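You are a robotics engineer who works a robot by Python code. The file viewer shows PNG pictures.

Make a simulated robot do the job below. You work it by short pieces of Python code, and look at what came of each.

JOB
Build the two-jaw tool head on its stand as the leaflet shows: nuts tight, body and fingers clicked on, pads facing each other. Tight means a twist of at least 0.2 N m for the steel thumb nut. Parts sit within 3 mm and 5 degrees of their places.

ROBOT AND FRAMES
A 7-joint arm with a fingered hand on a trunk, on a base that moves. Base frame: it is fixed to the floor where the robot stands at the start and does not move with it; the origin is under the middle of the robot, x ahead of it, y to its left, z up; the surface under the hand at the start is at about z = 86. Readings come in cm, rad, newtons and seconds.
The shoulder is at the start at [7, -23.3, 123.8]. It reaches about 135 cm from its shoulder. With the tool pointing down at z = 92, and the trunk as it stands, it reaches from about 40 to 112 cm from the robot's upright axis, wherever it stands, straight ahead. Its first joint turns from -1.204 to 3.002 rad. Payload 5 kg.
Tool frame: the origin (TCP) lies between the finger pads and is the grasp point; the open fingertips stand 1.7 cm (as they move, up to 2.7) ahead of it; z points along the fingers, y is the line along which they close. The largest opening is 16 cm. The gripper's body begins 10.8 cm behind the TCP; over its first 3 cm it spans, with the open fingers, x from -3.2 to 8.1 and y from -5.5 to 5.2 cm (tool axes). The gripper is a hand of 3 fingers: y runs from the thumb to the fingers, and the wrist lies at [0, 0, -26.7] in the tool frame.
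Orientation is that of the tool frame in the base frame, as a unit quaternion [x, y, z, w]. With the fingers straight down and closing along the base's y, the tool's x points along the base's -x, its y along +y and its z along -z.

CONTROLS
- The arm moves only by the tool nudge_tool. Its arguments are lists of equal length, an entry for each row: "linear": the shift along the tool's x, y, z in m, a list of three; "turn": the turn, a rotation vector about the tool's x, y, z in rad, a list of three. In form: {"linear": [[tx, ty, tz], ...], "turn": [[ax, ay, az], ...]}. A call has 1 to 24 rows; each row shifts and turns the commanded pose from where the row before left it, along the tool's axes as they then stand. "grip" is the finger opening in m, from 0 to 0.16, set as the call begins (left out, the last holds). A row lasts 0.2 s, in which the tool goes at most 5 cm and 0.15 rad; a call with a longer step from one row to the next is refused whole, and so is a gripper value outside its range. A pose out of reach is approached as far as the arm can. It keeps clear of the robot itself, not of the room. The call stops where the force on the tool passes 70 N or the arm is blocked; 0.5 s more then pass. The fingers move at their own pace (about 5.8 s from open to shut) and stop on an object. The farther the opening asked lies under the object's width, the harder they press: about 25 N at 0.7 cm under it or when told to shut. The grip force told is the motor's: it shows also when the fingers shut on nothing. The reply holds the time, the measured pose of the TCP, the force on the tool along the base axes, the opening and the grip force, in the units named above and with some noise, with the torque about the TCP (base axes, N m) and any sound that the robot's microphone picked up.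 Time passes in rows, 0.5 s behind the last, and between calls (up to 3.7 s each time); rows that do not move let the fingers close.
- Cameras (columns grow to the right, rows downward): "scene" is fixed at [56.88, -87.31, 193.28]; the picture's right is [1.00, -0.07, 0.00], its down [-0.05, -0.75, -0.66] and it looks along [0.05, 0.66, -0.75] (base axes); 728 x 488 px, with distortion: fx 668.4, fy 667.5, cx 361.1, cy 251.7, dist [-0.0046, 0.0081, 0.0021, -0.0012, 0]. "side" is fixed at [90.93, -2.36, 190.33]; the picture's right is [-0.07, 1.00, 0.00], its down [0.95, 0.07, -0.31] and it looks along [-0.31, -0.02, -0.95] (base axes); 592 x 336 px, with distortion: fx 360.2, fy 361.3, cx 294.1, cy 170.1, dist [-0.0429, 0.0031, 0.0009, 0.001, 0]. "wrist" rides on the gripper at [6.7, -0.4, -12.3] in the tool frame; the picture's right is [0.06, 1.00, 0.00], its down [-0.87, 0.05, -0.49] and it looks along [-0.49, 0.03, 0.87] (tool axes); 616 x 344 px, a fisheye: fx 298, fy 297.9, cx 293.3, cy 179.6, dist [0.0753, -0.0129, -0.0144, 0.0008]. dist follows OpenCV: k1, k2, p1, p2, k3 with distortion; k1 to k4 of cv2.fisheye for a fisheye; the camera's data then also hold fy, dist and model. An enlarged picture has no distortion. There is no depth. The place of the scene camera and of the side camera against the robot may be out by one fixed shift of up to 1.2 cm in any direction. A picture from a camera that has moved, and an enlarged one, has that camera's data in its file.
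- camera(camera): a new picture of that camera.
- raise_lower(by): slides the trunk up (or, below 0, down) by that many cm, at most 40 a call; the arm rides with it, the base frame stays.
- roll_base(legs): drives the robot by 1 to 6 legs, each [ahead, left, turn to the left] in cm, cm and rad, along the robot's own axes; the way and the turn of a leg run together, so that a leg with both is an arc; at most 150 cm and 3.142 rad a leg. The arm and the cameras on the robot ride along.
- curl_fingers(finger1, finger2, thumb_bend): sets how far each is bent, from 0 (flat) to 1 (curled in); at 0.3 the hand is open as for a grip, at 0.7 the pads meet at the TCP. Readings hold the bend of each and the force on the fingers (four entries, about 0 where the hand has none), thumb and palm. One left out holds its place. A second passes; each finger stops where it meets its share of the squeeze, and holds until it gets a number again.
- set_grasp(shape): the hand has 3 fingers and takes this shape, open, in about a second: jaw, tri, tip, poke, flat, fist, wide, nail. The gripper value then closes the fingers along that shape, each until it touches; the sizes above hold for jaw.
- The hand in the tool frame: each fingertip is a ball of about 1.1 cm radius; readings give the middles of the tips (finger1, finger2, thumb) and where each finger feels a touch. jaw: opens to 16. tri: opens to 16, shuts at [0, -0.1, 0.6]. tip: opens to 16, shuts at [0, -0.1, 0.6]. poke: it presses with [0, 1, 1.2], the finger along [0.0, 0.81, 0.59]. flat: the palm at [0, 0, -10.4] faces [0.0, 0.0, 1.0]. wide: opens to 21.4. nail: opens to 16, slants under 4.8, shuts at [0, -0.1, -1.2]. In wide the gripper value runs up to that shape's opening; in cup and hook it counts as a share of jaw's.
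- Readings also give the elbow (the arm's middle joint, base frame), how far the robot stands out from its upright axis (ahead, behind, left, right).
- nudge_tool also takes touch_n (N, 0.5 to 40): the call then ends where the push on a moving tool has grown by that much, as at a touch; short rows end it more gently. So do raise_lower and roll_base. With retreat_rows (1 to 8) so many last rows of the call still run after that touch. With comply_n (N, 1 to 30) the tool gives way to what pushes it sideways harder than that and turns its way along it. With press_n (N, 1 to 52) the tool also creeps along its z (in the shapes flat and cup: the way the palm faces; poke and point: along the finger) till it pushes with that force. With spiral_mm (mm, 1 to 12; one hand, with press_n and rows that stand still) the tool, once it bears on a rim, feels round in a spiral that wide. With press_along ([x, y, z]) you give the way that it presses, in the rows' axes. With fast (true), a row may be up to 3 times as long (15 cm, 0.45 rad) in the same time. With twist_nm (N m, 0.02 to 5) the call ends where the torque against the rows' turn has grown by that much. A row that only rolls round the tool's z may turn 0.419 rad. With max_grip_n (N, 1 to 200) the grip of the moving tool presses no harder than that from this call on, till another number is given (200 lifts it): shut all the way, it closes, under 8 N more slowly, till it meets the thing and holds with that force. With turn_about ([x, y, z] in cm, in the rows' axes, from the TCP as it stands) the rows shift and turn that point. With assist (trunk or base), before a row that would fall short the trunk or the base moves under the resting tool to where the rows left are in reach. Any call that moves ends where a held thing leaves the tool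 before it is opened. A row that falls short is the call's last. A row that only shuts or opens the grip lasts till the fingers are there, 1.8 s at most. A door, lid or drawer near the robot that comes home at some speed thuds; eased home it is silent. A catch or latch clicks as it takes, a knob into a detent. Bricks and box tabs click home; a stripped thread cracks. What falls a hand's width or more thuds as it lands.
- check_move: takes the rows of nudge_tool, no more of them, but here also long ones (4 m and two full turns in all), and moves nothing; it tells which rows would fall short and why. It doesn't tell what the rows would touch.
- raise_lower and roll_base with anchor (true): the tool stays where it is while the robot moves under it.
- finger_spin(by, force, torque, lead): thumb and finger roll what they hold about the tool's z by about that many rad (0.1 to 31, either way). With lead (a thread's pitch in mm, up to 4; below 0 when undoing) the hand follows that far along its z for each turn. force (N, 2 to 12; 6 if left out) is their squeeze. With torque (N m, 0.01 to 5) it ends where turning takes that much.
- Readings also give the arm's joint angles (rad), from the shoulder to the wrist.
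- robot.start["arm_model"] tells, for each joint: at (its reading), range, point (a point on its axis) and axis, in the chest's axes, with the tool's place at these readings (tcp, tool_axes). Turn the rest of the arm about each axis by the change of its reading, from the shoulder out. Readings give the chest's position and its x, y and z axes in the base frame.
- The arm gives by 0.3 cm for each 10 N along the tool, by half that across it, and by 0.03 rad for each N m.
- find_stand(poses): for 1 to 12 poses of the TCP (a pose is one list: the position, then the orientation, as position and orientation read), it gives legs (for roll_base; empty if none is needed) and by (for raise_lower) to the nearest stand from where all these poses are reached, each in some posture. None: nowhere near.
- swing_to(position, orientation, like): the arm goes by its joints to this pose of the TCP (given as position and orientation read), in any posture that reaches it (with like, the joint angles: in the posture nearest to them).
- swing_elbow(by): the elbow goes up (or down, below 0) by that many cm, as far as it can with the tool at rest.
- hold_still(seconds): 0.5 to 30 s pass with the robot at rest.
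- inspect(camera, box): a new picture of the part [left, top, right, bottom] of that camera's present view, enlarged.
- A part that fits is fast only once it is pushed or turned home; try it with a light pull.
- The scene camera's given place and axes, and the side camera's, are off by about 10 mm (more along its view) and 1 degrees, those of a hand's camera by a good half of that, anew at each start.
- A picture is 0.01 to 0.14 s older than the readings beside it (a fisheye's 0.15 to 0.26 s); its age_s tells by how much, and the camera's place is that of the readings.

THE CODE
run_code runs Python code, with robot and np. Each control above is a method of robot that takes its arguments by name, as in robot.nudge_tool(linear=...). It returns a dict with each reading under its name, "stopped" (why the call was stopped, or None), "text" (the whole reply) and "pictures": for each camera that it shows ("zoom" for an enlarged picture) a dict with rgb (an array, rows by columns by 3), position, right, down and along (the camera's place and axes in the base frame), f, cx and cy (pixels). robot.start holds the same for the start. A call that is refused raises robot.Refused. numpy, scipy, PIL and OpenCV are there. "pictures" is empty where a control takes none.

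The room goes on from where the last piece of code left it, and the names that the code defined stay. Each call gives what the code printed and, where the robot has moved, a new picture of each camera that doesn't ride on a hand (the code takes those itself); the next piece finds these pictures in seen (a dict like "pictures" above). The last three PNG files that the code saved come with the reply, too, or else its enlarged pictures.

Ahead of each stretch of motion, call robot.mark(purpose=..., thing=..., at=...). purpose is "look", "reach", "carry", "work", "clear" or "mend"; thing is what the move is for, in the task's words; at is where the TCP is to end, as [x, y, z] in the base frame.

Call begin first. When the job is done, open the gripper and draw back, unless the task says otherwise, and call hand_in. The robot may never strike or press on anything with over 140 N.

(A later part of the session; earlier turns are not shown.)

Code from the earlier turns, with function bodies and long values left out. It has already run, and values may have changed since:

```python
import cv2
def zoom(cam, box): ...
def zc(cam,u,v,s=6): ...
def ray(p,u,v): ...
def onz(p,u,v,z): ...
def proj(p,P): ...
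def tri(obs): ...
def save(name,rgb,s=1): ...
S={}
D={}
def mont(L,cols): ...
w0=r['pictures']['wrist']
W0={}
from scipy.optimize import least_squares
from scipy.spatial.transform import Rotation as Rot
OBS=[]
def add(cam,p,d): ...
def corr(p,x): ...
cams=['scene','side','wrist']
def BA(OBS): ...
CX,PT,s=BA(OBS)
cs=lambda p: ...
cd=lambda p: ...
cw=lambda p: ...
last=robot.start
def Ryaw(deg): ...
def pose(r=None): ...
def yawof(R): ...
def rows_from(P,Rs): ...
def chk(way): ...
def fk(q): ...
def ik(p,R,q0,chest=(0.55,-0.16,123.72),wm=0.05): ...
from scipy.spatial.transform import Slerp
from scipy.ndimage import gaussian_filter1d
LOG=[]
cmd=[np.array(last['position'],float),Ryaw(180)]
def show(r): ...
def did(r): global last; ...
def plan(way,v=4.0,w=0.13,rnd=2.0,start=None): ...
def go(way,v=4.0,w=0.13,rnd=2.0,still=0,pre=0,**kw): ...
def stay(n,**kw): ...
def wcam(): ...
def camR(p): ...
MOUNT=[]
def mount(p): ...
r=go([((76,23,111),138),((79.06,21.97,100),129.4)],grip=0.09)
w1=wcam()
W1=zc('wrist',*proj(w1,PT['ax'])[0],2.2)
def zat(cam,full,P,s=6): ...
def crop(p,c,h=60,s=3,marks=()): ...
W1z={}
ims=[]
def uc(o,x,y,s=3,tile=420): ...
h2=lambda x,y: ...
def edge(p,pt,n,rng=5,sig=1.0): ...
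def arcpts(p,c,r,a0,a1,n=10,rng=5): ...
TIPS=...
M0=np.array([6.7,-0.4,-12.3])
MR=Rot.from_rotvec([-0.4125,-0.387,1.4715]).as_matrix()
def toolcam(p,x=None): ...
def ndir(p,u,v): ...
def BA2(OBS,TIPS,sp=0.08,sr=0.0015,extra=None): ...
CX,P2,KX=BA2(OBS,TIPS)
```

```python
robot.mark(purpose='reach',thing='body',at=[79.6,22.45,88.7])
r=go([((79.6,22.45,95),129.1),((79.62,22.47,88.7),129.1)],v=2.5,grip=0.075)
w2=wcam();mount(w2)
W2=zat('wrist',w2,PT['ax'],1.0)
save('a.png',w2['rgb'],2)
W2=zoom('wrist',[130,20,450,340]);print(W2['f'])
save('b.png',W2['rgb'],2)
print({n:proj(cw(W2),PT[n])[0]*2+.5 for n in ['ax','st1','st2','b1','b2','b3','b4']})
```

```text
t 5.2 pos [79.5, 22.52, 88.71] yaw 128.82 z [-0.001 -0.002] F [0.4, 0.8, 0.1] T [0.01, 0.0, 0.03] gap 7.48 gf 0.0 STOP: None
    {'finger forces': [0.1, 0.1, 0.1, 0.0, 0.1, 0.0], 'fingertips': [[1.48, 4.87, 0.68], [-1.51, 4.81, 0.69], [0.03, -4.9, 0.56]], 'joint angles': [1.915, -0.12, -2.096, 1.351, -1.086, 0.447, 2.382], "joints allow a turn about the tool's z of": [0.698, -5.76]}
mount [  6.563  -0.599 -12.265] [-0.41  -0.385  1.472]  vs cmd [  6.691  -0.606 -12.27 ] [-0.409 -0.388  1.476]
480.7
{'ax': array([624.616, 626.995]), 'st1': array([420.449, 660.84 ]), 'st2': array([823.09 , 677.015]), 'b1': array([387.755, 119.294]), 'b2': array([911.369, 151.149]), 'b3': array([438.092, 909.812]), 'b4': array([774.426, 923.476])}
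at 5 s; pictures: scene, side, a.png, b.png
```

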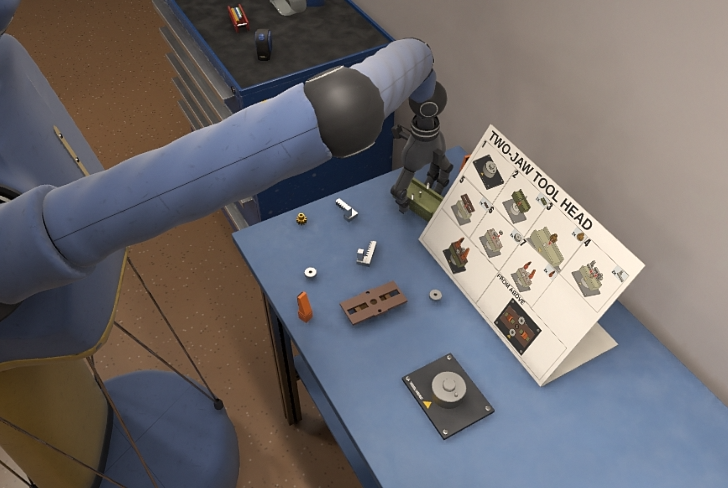

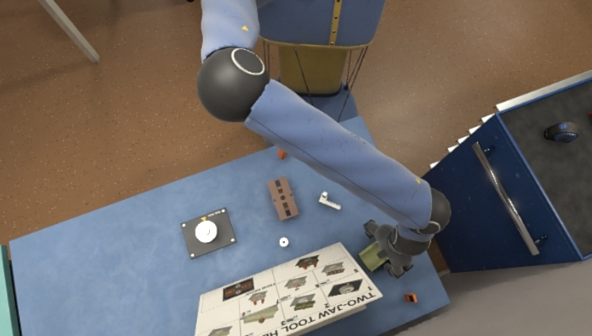

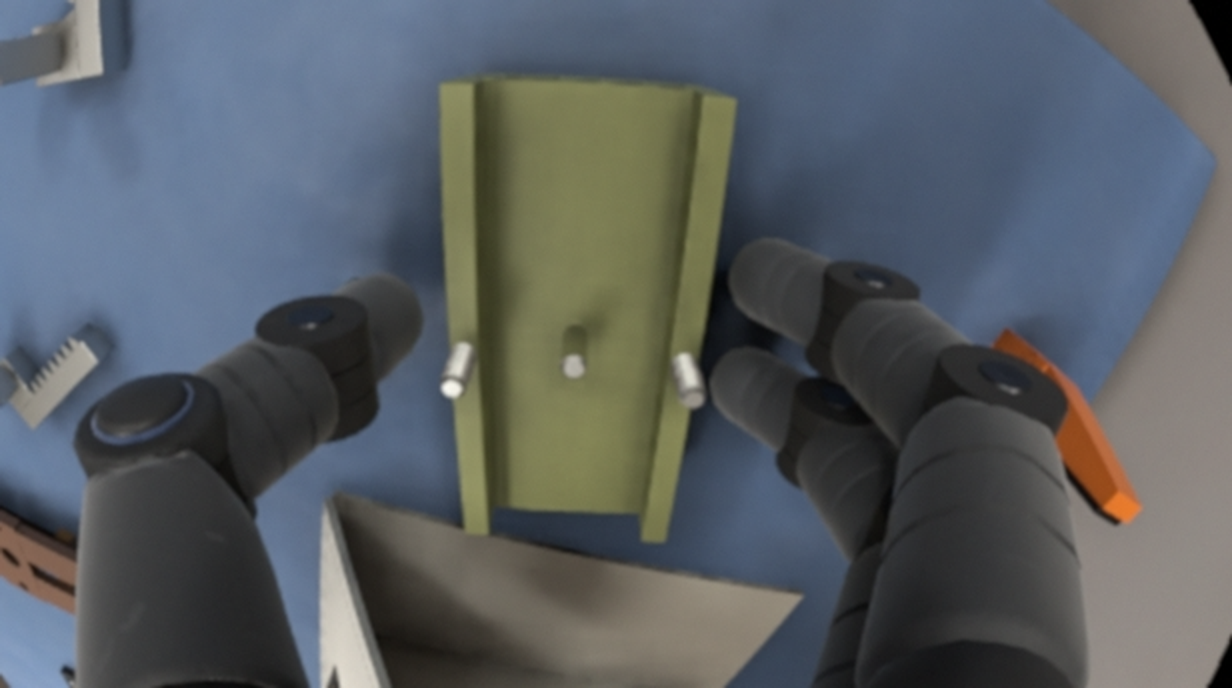

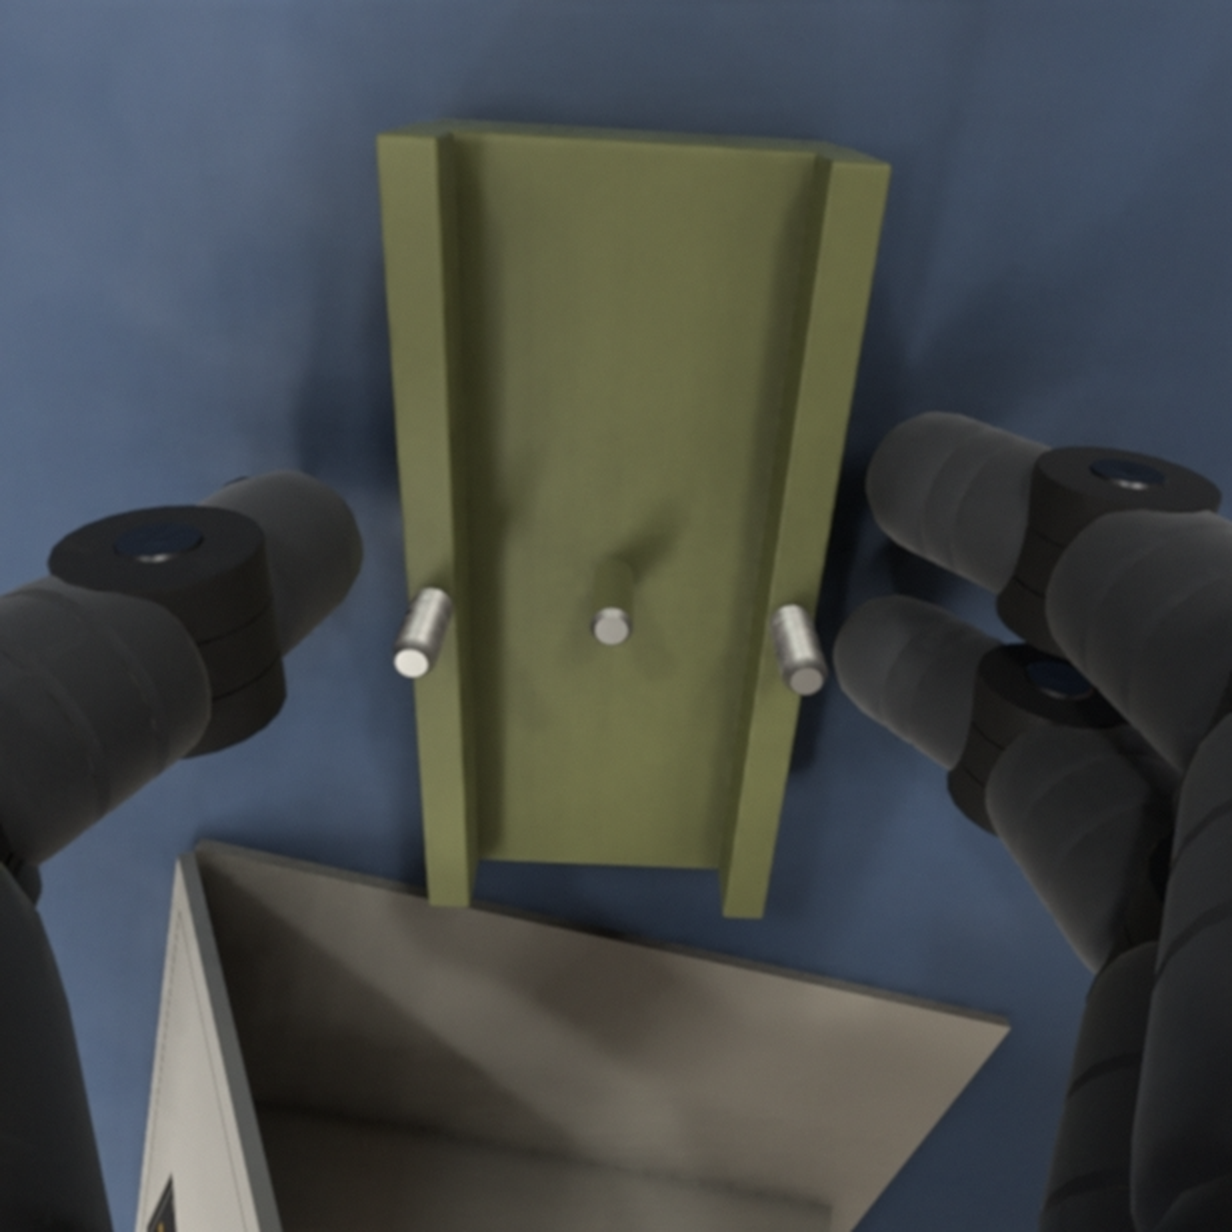

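```python
add('wrist',W2,dict(ax=h2(611.5,629),st1=h2(411,662),st2=h2(806.5,681),b1=h2(377.5,135),b2=h2(890,166),b3=h2(429,905),b4=h2(763.5,917.5)))
robot.mark(purpose='reach',thing='body',at=[79.6,22.45,88.7])
r=stay(1,grip=0.045)
if r['gripper_force']<15: r=stay(3)
robot.mark(purpose='carry',thing='body',at=[77.96,-27.05,91.8])
r=go([((79.62,22.47,91),129.1),((77,22.5,97),133)],v=3)
W3=zoom('wrist',[130,20,450,340]);mount(W3)
save('b.png',W3['rgb'],2)
```

```text
t 7.0 pos [79.43, 22.65, 88.6] yaw 128.82 z [-0.001 -0.002] F [0.2, -0.2, 0.1] T [0.0, 0.05, 0.01] gap 5.29 gf 24.7 STOP: None
    {'mean force': [0.29, 0.41, 0.08], 'finger forces': [11.6, 11.7, 0.0, 0.0, 23.3, 0.0], 'fingertips': [[1.44, 3.72, 0.62], [-1.48, 3.68, 0.6], [0.02, -3.7, 0.43]], 'touch': [[1.53, 2.91, 0.6], [-1.46, 2.96, 0.51], [-0.02, -2.91, 0.41]], 'joint angles': [1.913, -0.119, -2.094, 1.354, -1.086, 0.445, 2.384], "joints allow a turn about the tool's z of": [0.698, -5.76]}
t 8.5 pos [76.83, 22.7, 97.02] yaw 132.97 z [0.002 0.004] F [-0.8, -0.4, -4.8] T [0.0, 0.01, -0.01] gap 5.29 gf 24.5 STOP: None
    {'finger forces': [11.7, 11.6, 0.0, 0.1, 23.3, 0.1], 'fingertips': [[1.44, 3.72, 0.62], [-1.48, 3.68, 0.6], [0.02, -3.7, 0.43]], 'touch': [[1.46, 2.92, 0.66], [-1.5, 3.05, 0.63], [0.02, -2.89, 0.4]], 'joint angles': [2.021, -0.089, -2.037, 1.436, -1.122, 0.503, 2.354], "joints allow a turn about the tool's z of": [0.698, -2.793]}
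mount [  6.388  -0.542 -12.162] [-0.413 -0.387  1.471]  vs cmd [  6.631  -0.571 -12.19 ] [-0.414 -0.383  1.473]
at 9 s; pictures: scene, side, b.png
```

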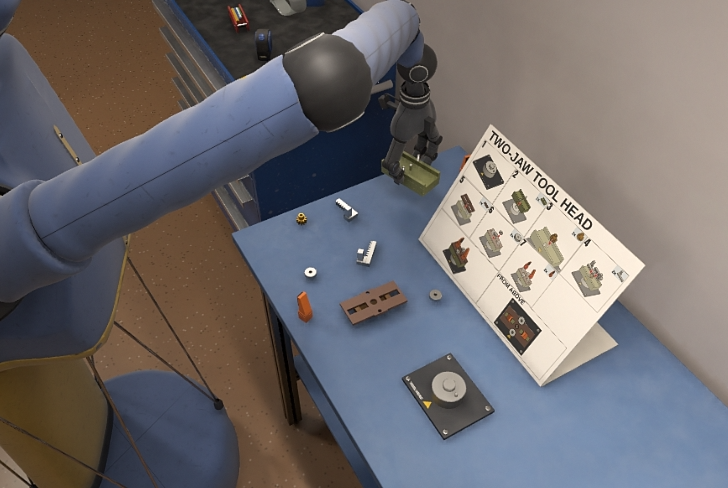

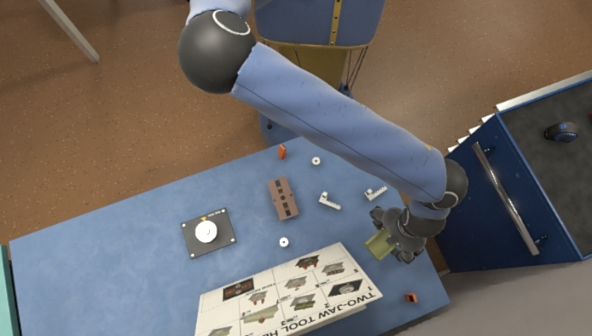

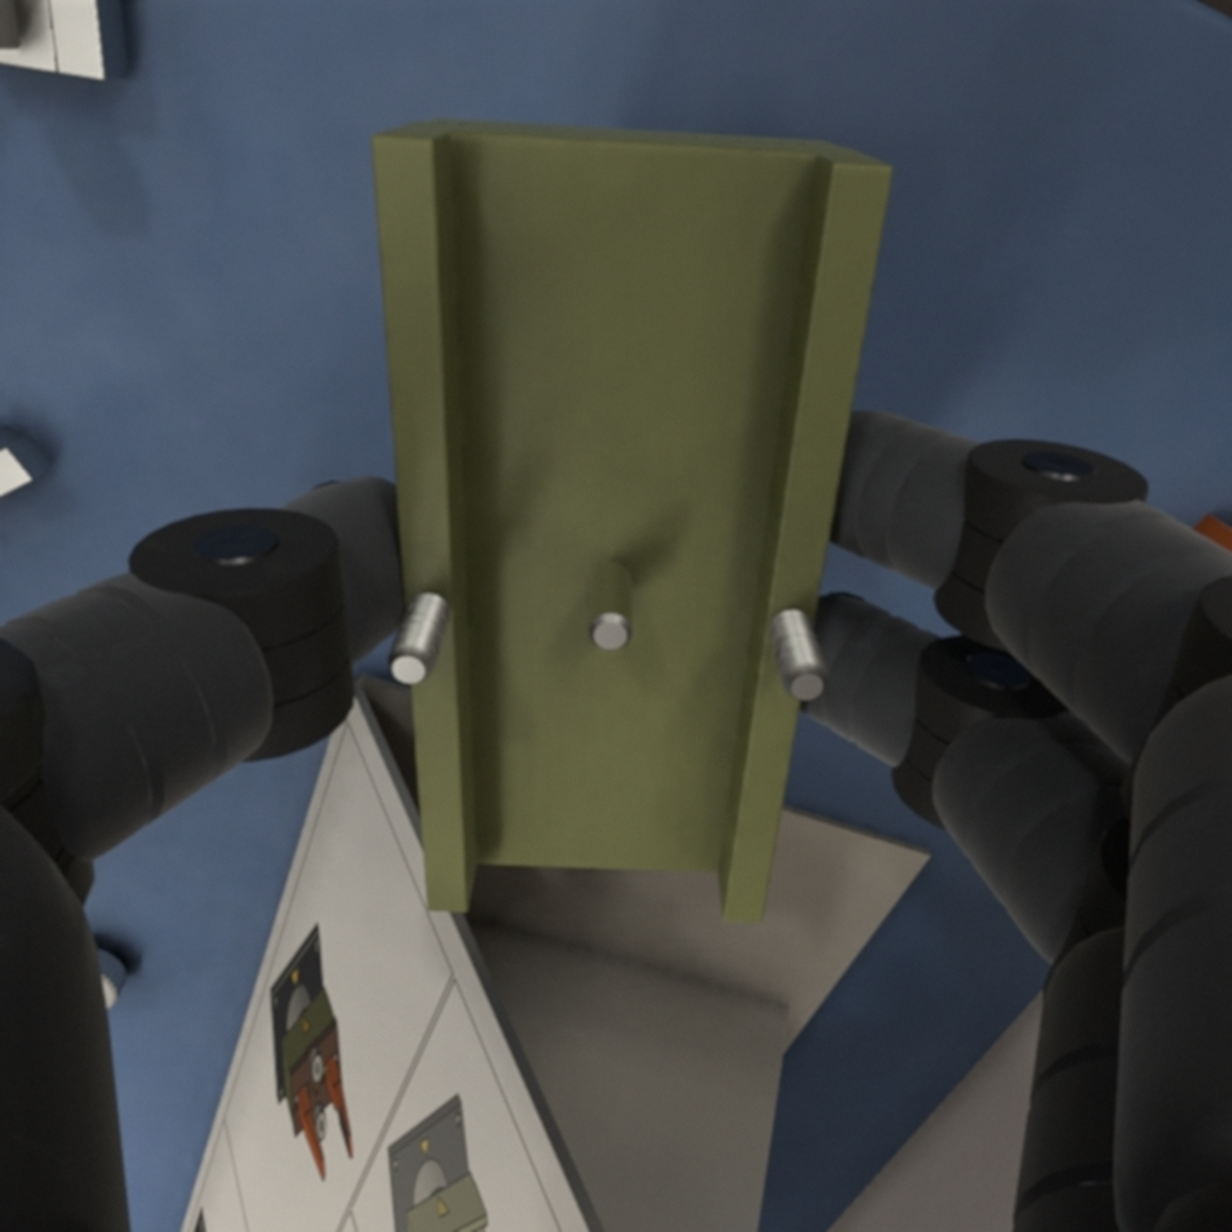

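```python
robot.mark(purpose='carry',thing='body',at=[77.96,-27.05,91.8])
r=go([((70,18,100),160),((69,0,100.5),220)],v=4.5,w=0.145)
w4=wcam();mount(w4)
W4z={}
def inview(full,P,m=8):
    u,v=proj(cw(full),P)[0]; 
    a=(np.array(P)-full['position']);a/=np.linalg.norm(a)
    return m<u<616-m and m<v<344-m and a@full['along']>0.45
for n in ['r1','r2','nutA','nutB','gear','cc','ch1','ch2','boss','pin','sBL','sFL','sBR','sFR']:
    if inview(w4,PT[n]): W4z[n]=zat('wrist',w4,PT[n],4)
if not r['stopped']:
    r=go([((76,-22,99),285),((77.96,-27.05,95.5),295.05)],v=4.5,w=0.145)
    w5=wcam();mount(w5)
    save('b.png',w5['rgb'],2)
    S5=zc('scene',448,385,6);save('c.png',S5['rgb'],2)
def sheet(Z,name='a.png',cols=3,cam='wrist'):
    ims=[];O={}
    for n,p in Z.items():
        c=proj(corr(p,CX[cam]),PT[n])[0];im,o=crop(p,c,70,3,[c]);cv2.putText(im,n,(5,20),0,0.7,(255,255,0),2);ims.append(im);O[n]=o
    save(name,mont(ims,cols));return O
O4=sheet(W4z)
```

```text
t 11.7 pos [68.81, 0.13, 100.55] yaw 219.99 z [ 0.001 -0.002] F [0.2, -0.1, -4.4] T [0.02, -0.02, 0.01] gap 5.29 gf 25.1 STOP: None
    {'finger forces': [11.7, 11.5, 0.0, 0.0, 23.4, 0.0], 'fingertips': [[1.44, 3.72, 0.62], [-1.48, 3.68, 0.6], [0.02, -3.7, 0.43]], 'touch': [[1.46, 2.86, 0.57], [-1.51, 2.95, 0.61], [-0.02, -2.87, 0.46]], 'joint angles': [2.272, 0.244, -2.232, 1.946, -0.908, 0.469, 0.934], "joints allow a turn about the tool's z of": [2.094, -4.014]}
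mount [  6.675  -0.658 -12.214] [-0.41  -0.386  1.474]  vs cmd [  6.728  -0.411 -12.27 ] [-0.408 -0.387  1.474]
t 15.1 pos [77.67, -27.06, 95.43] yaw 294.91 z [-0.002  0.001] F [0.1, 0.7, -5.3] T [-0.03, 0.01, 0.02] gap 5.28 gf 24.7 STOP: None
    {'finger forces': [11.6, 11.6, 0.0, 0.0, 23.2, 0.0], 'fingertips': [[1.44, 3.72, 0.62], [-1.48, 3.68, 0.6], [0.02, -3.7, 0.43]], 'touch': [[1.51, 2.94, 0.49], [-1.46, 2.89, 0.63], [0.04, -2.91, 0.33]], 'joint angles': [2.103, 0.661, -2.211, 1.803, -1.192, 0.332, -0.935], "joints allow a turn about the tool's z of": [4.014, -2.094]}
mount [  6.815  -0.462 -12.242] [-0.413 -0.386  1.473]  vs cmd [  6.723  -0.191 -12.16 ] [-0.415 -0.387  1.476]
at 15 s; pictures: scene, side, b.png, c.png, a.png
```

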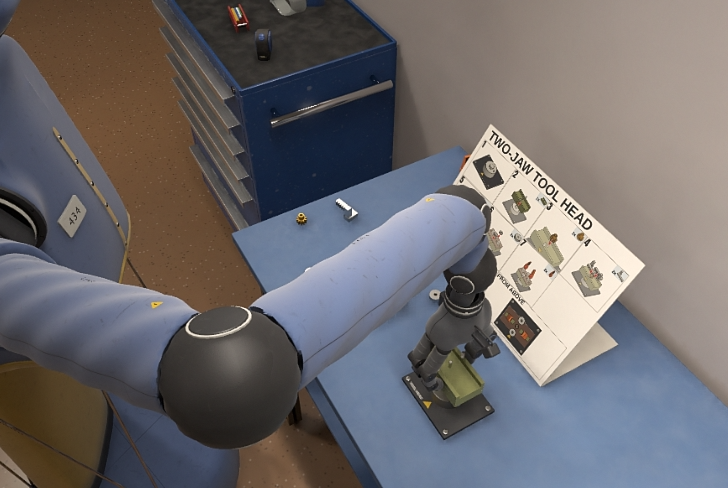

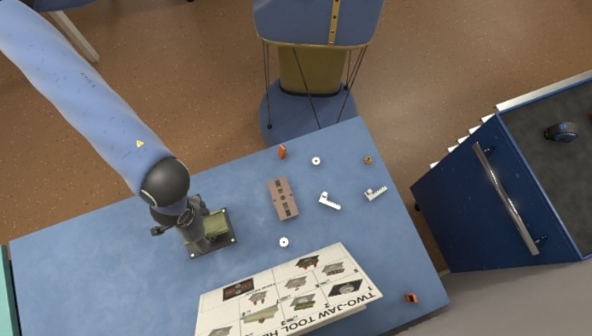

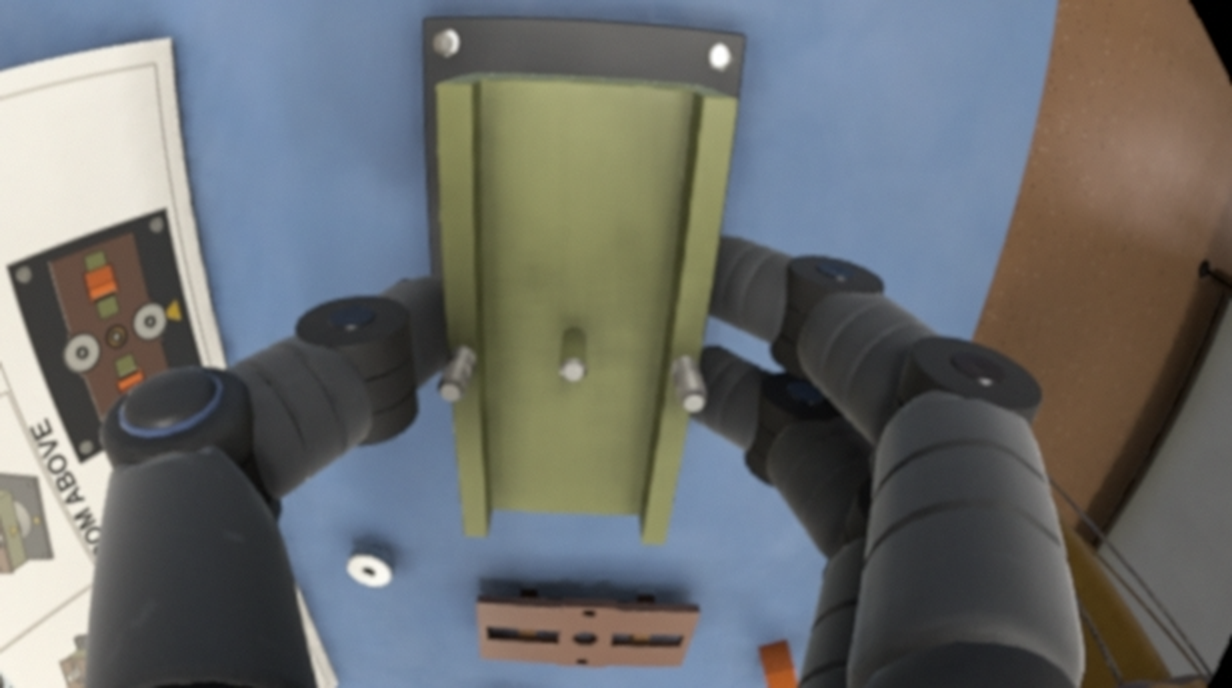

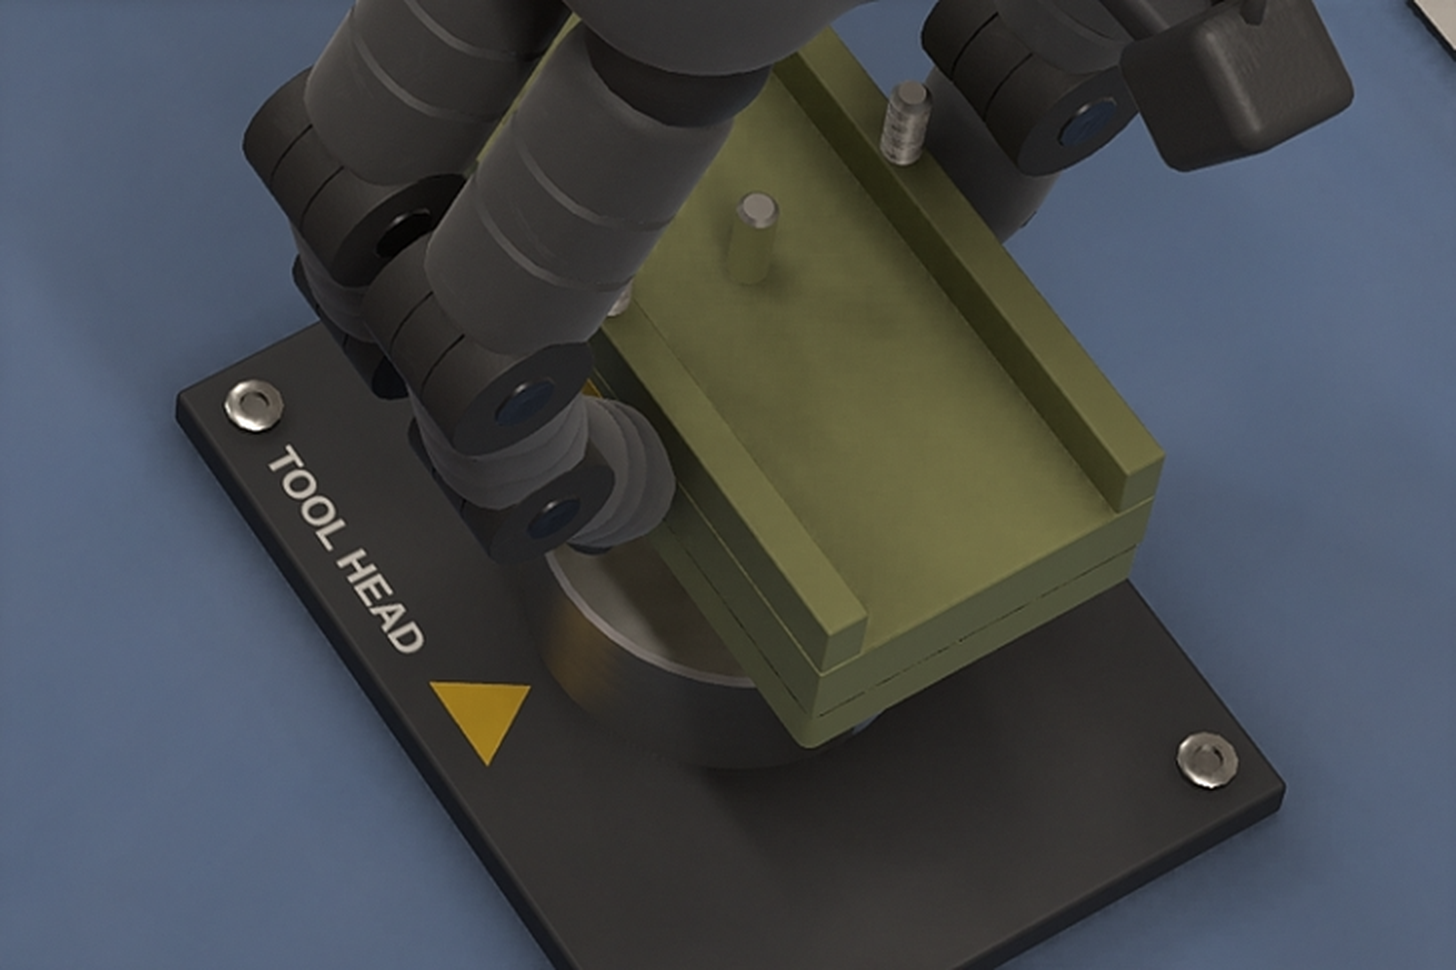

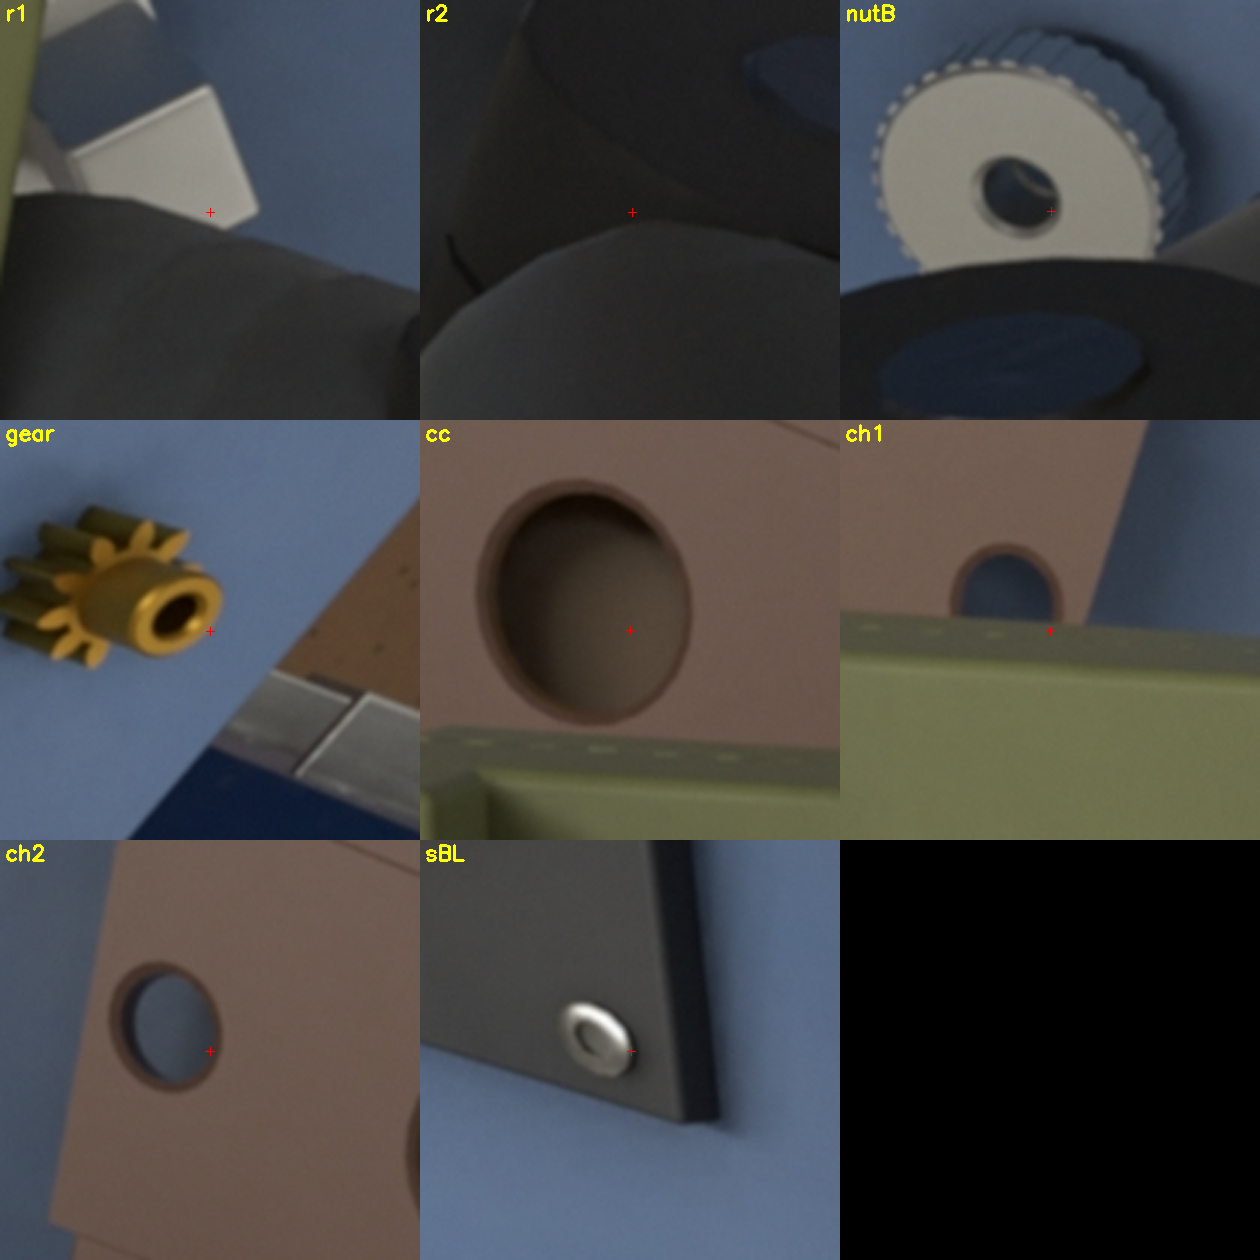

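```python
for n,xy in dict(nutB=(1016,197.5),gear=(175,614),cc=(584,601.5),ch2=(165.5,1027),sBL=(593,1039)).items():
    add('wrist',W4z[n],{n:uc(O4[n],*xy)})
W5z={n:zat('wrist',w5,PT[n],4) for n in ['sBR','sFR','nutB','cc','ch1','ch2']}
O5=sheet(W5z)
W5=zoom('wrist',[130,20,450,340]);save('b.png',W5['rgb'],2)
D5=zc('side',208,232,6);save('c.png',D5['rgb'],2)
```

```text
at 15 s; pictures: a.png, b.png, c.png
```

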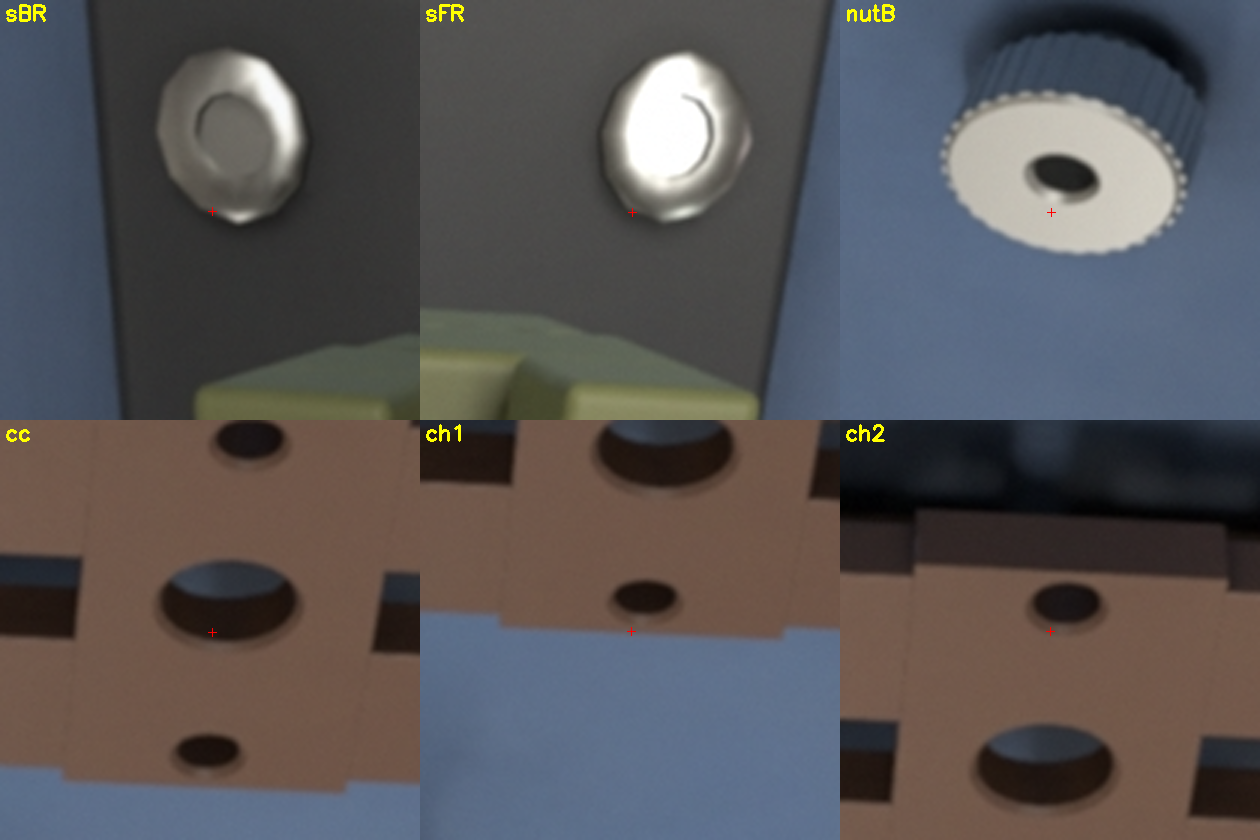

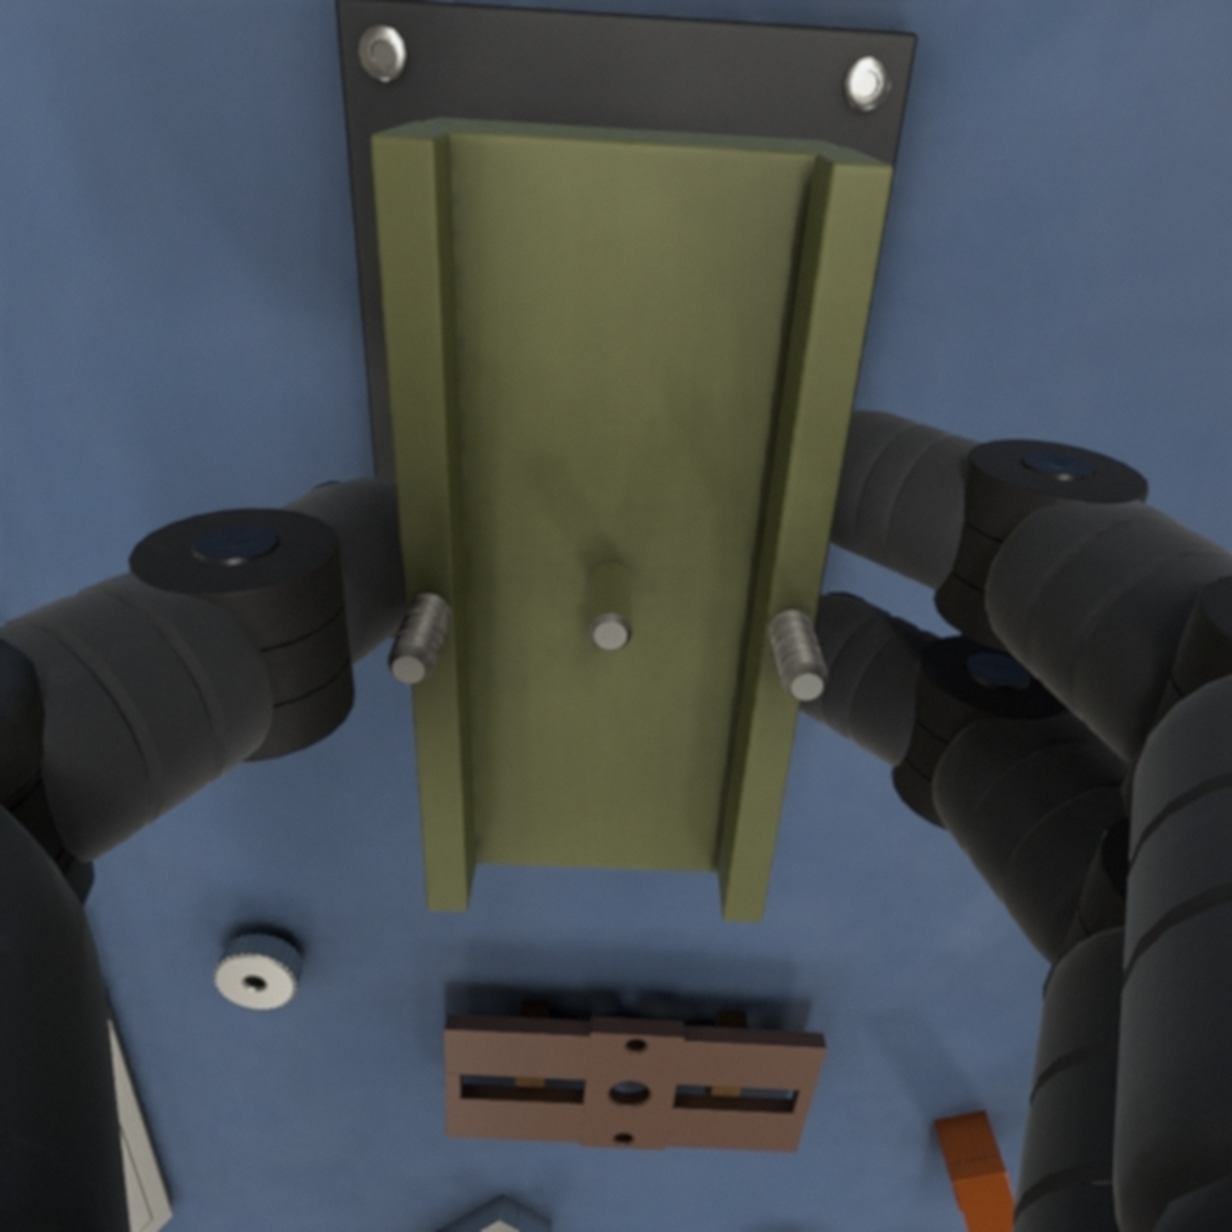

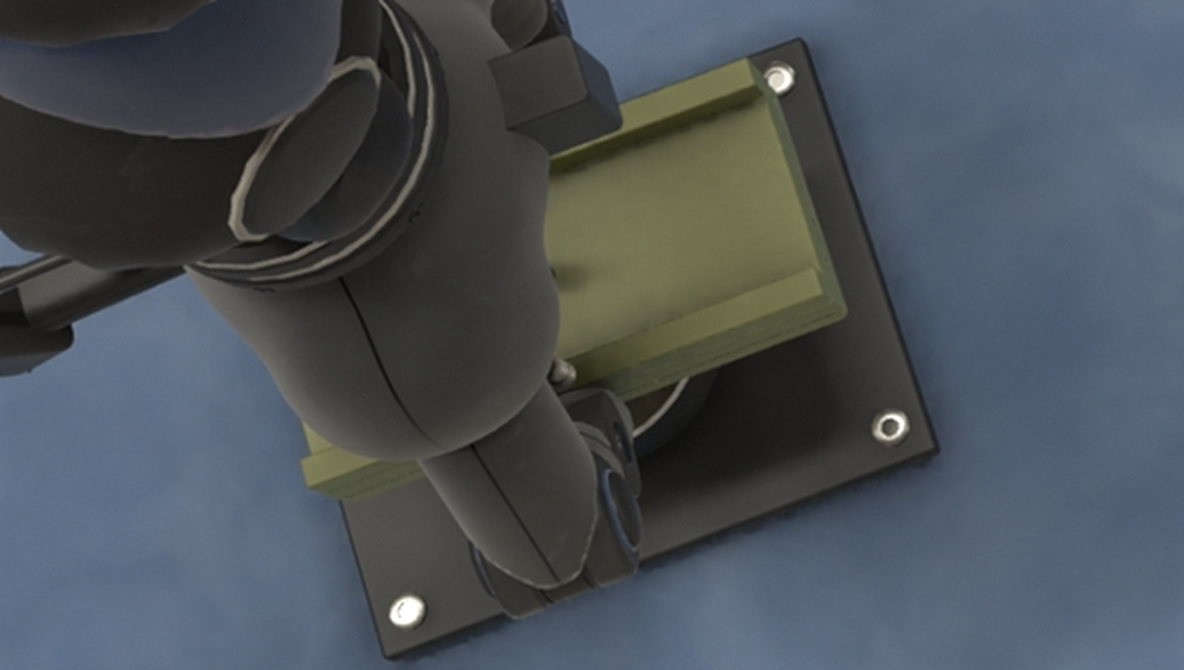

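```python
for n,xy in dict(sBR=(234,135),sFR=(675,136),nutB=(1062.5,177.5),cc=(229,603),ch1=(645,601),ch2=(1066,608.5)).items():
    add('wrist',W5z[n],{n:uc(O5[n],*xy)})
add('wrist',W5,dict(hax=h2(609.5,635),hst1=h2(408,669),hst2=h2(806.5,686),hb1=h2(373,137),hb2=h2(892.5,167.5),hb3=h2(428.5,909.5),hb4=h2(763.5,921.5)))
add('scene',S5,dict(hax=h2(759,208),hst1=h2(912.5,94),hb1=h2(1165,455),hb2=h2(831,635)))
add('side',D5,dict(hb4=h2(746,57),hb3=h2(822,293),hb1=h2(309,486)))
CX,P2,KX=BA2(OBS,TIPS)
print(CX);print(np.array(list(KX.values())))
for n in P2: print(n,P2[n])
PT.update(P2)
hd=lambda v:np.degrees(np.arctan2(v[1],v[0]))%360
print('stand yaw',hd(PT['sBR']+PT['sFR']-PT['sBL']-PT['sFL']),'centre',np.mean([PT[k] for k in ['sBR','sFR','sBL','sFL']],0))
print('body yaw',hd(PT['hb1']+PT['hb2']-PT['hb3']-PT['hb4']),'centre',np.mean([PT['hb%d'%k] for k in range(1,5)],0))
```

```text
rms 0.7119142493680928 [('side', 'r1', np.float64(2.1)), ('wrist', 'b4', np.float64(1.7)), ('scene', 'ch2', np.float64(1.7)), ('scene', 'r1', np.float64(1.7)), ('wrist', 'gear', np.float64(1.5))]
{'scene': array([ 0.562, -1.201, -0.791,  0.002,  0.005,  0.002]), 'side': array([ 0.48 , -0.753, -1.035, -0.006,  0.003, -0.004]), 'wrist': array([ 0.242,  0.146, -0.005, -0.008,  0.003,  0.007])}
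[[-0.078  0.054 -0.027 -0.001 -0.002 -0.   ]
 [ 0.047 -0.028 -0.024  0.     0.002  0.002]
 [-0.078 -0.027  0.15  -0.    -0.     0.   ]
 [ 0.113 -0.026 -0.057 -0.     0.    -0.   ]
 [-0.026  0.015  0.009  0.001 -0.001 -0.001]]
ax [79.641 22.283 89.635]
b1 [73.66  25.113 89.226]
b2 [78.092 28.708 89.228]
b3 [81.161 15.859 89.22 ]
b4 [85.661 19.451 89.184]
boss [ 78.01  -27.452  89.944]
c1 [59.632 -6.332 87.635]
c2 [70.967 -1.47  87.713]
c3 [73.204 -6.75  87.761]
c4 [ 61.873 -11.575  87.619]
cc [66.406 -6.571 87.78 ]
ch1 [65.398 -4.231 87.804]
ch2 [67.424 -8.908 87.803]
gear [52.396 18.619 87.998]
hax [ 77.674 -26.896  96.412]
hb1 [ 82.784 -31.087  95.997]
hb2 [ 77.606 -33.543  96.038]
hb3 [ 77.735 -20.324  95.958]
hb4 [ 72.504 -22.744  95.947]
hst1 [ 79.983 -25.779  97.403]
nutA [53.998  2.624 87.194]
nutB [79.146 -5.288 87.221]
pin [ 78.931 -29.453  89.855]
r1 [64.726  5.7   89.471]
r2 [62.918 18.672 89.353]
sBL [ 79.584 -20.015  86.864]
sBR [ 84.741 -31.02   86.782]
sFL [ 71.308 -23.892  86.758]
sFR [ 76.441 -34.902  86.768]
st1 [77.652 20.67  90.693]
st2 [81.596 23.884 90.715]
stand yaw 295.05228133600417 centre [ 78.019 -27.457  86.793]
body yaw 295.20805214707104 centre [ 77.657 -26.924  95.985]
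at 15 s; pictures: none, as the robot has not moved
```

```python
tx,ty=cmd[0][:2]+[0.345,-0.545]
robot.mark(purpose='carry',thing='body',at=[tx,ty,92.0])
r=go([((tx,ty,93.4),294.9)],v=1.5)
S6=zc('scene',448,385,6)
r=go([((tx,ty,91.8),294.9)],v=0.25,touch_n=8)
print(r['text'])
S7=zc('scene',448,385,6);save('c.png',S7['rgb'],2)
```

```text
t 16.1 pos [78.01, -27.6, 93.38] yaw 295.00 z [-0.002  0.001] F [0.0, 0.1, -5.2] T [-0.05, -0.04, 0.0] gap 5.28 gf 24.9 STOP: None
    {'finger forces': [11.6, 11.7, 0.1, 0.1, 23.2, 0.0], 'fingertips': [[1.44, 3.72, 0.62], [-1.48, 3.68, 0.6], [0.02, -3.7, 0.43]], 'touch': [[1.5, 2.94, 0.64], [-1.51, 2.91, 0.66], [0.02, -2.98, 0.32]], 'joint angles': [2.075, 0.665, -2.218, 1.792, -1.176, 0.307, -0.946], "joints allow a turn about the tool's z of": [4.014, -2.094]}
t 18.1 pos [78.04, -27.61, 92.11] yaw 294.91 z [-0.002  0.001] F [-0.8, -0.6, 1.6] T [0.01, 0.03, -0.03] gap 5.29 gf 24.9 STOP: None
    {'finger forces': [12.6, 12.4, 0.0, 0.1, 24.1, 0.1], 'fingertips': [[1.44, 3.72, 0.62], [-1.48, 3.68, 0.6], [0.02, -3.7, 0.43]], 'touch': [[1.5, 2.95, 0.64], [-1.49, 2.98, 0.58], [0.0, -2.88, 0.41]], 'joint angles': [2.054, 0.665, -2.22, 1.789, -1.166, 0.291, -0.946], "joints allow a turn about the tool's z of": [4.014, -2.094]}
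time: 18.1
position: [78.04, -27.61, 92.11]
orientation: [0.843, -0.538, -0.001, 0.0]
wrist_force: [-0.8, -0.6, 1.6]
torque: [0.01, 0.03, -0.03]
finger_gap: 5.29
gripper_force: 24.9
shape: jaw
bend: [0.57, 0.57, 0.57]
finger forces: [12.6, 12.4, 0.0, 0.1, 24.1, 0.1]
fingertips: [[1.44, 3.72, 0.62], [-1.48, 3.68, 0.6], [0.02, -3.7, 0.43]]
touch: [[1.5, 2.95, 0.64], [-1.49, 2.98, 0.58], [0.0, -2.88, 0.41]]
joint angles: [2.054, 0.665, -2.22, 1.789, -1.166, 0.291, -0.946]
elbow: [48.64, -55.43, 143.51]
joints allow a turn about the tool's z of: [4.014, -2.094]
trunk travel left (down, up): [-62.8, 31.2]
robot x, y, heading: [0.09, 0.19, 0.002]
stands out: [86.5, 28.0, 28.0, 66.2]
chest position: [0.47, -0.47, 123.7]
chest axes: [[1.0, 0.0, -0.0044], [0.0, 1.0, 0.0041], [0.0044, -0.0041, 1.0]]
at 18 s; pictures: scene, side, c.png
```

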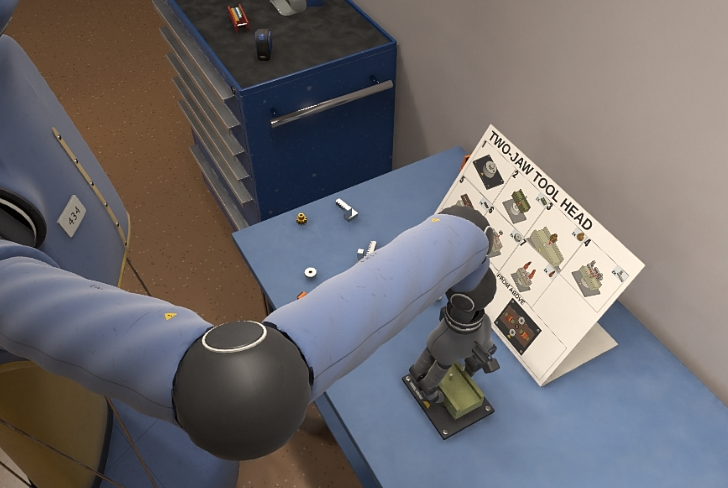

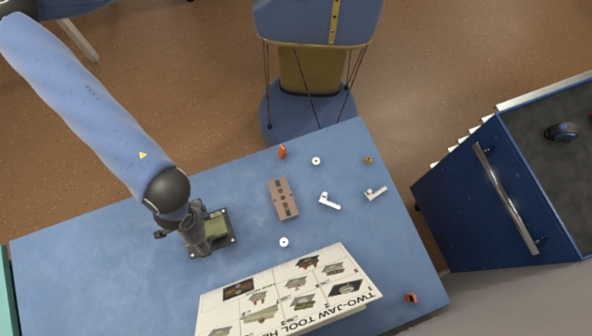

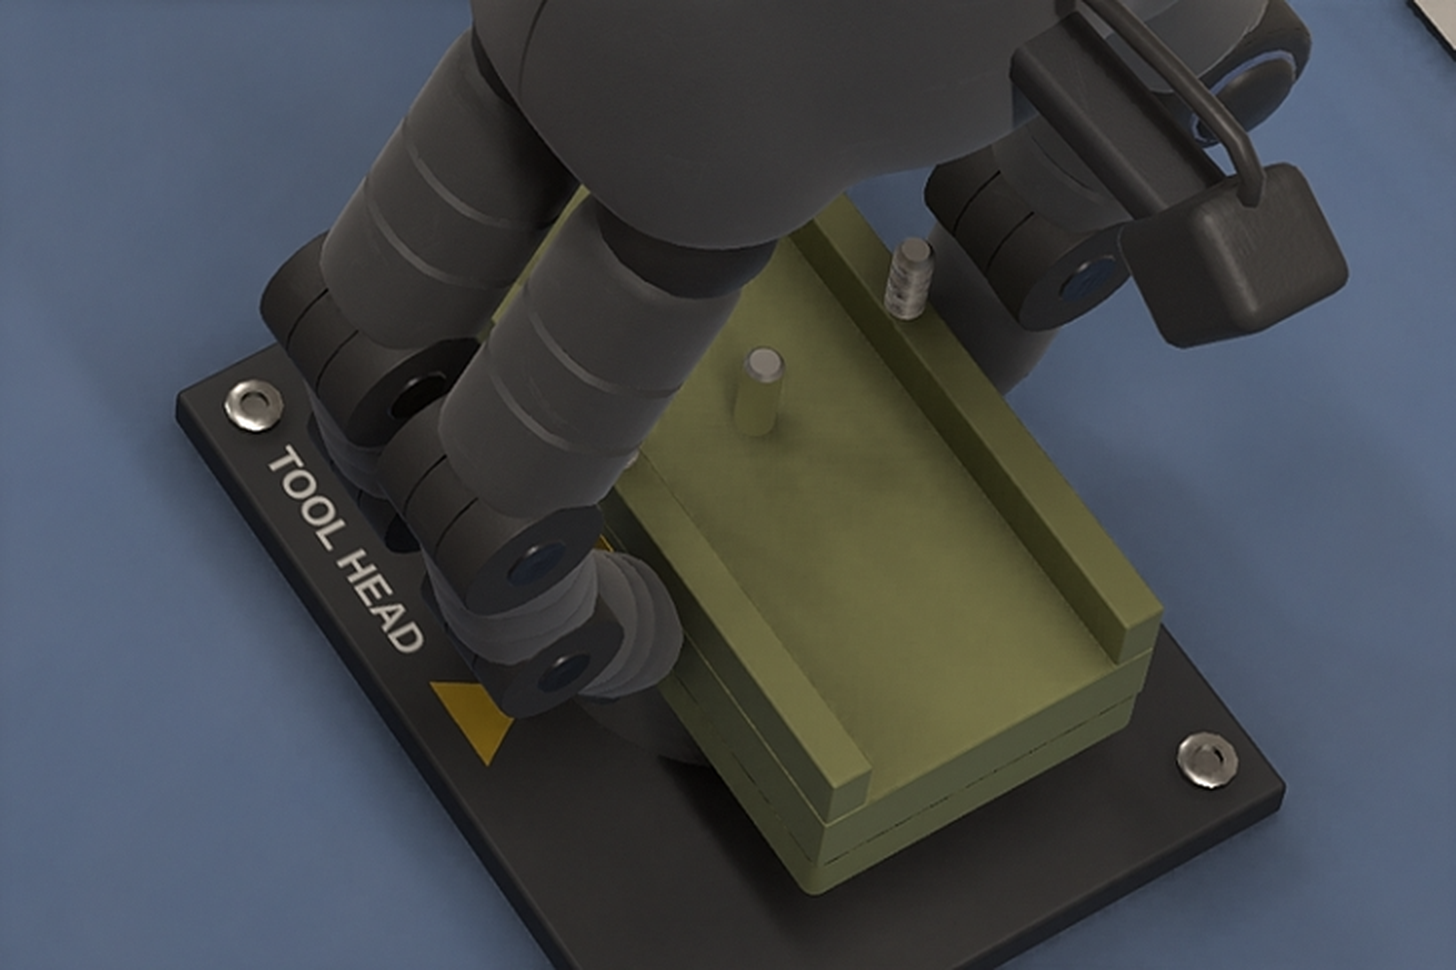

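```python
def zalong(p,u,v,xy):
    o,d=ray(p,u,v);t=(np.array(xy)-o[:2])@d[:2]/(d[:2]@d[:2]);return o+t*d
print('flange',zalong(cs(S['stand']),369.5,190.5,PT['boss'][:2]),'ax now',zalong(cs(S7),*h2(764,362),PT['boss'][:2]))
robot.mark(purpose='work',thing='body',at=[tx,ty,91.8])
r=stay(8,press_n=22)
print(r['text'])
S8=zc('scene',448,385,6);save('c.png',S8['rgb'],2)
```

```text
flange [ 78.04  -27.462  89.107] ax now [ 78.001 -27.449  93.07 ]
t 19.9 pos [78.13, -27.52, 91.99] yaw 295.00 z [-0.002  0.001] F [-3.6, -2.5, 17.3] T [-0.03, 0.11, 0.0] gap 5.37 gf 25.2 STOP: None
    {'mean force': [-2.33, -2.22, 14.68], 'finger forces': [14.3, 14.2, 0.0, 0.0, 24.8, 0.0], 'fingertips': [[1.51, 3.8, 0.61], [-1.44, 3.8, 0.65], [0.02, -3.55, 0.49]], 'touch': [[1.48, 3.01, 0.63], [-1.53, 2.92, 0.6], [0.01, -2.77, 0.42]], 'joint angles': [2.049, 0.663, -2.218, 1.784, -1.166, 0.291, -0.949], "joints allow a turn about the tool's z of": [4.014, -2.094], 'heard': 'snap'}
time: 19.9
position: [78.13, -27.52, 91.99]
orientation: [0.843, -0.537, -0.001, 0.0]
wrist_force: [-3.6, -2.5, 17.3]
mean force: [-2.33, -2.22, 14.68]
torque: [-0.03, 0.11, 0.0]
finger_gap: 5.37
gripper_force: 25.2
shape: jaw
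bend: [0.57, 0.57, 0.57]
finger forces: [14.3, 14.2, 0.0, 0.0, 24.8, 0.0]
fingertips: [[1.51, 3.8, 0.61], [-1.44, 3.8, 0.65], [0.02, -3.55, 0.49]]
touch: [[1.48, 3.01, 0.63], [-1.53, 2.92, 0.6], [0.01, -2.77, 0.42]]
joint angles: [2.049, 0.663, -2.218, 1.784, -1.166, 0.291, -0.949]
elbow: [49.01, -55.54, 142.92]
joints allow a turn about the tool's z of: [4.014, -2.094]
trunk travel left (down, up): [-62.8, 31.2]
robot x, y, heading: [0.09, 0.19, 0.002]
stands out: [86.5, 28.0, 28.0, 66.1]
chest position: [0.34, -0.45, 123.62]
chest axes: [[1.0, 0.0, -0.0031], [0.0, 1.0, 0.0039], [0.0031, -0.0039, 1.0]]
heard: snap
at 20 s; pictures: scene, side, c.png
```

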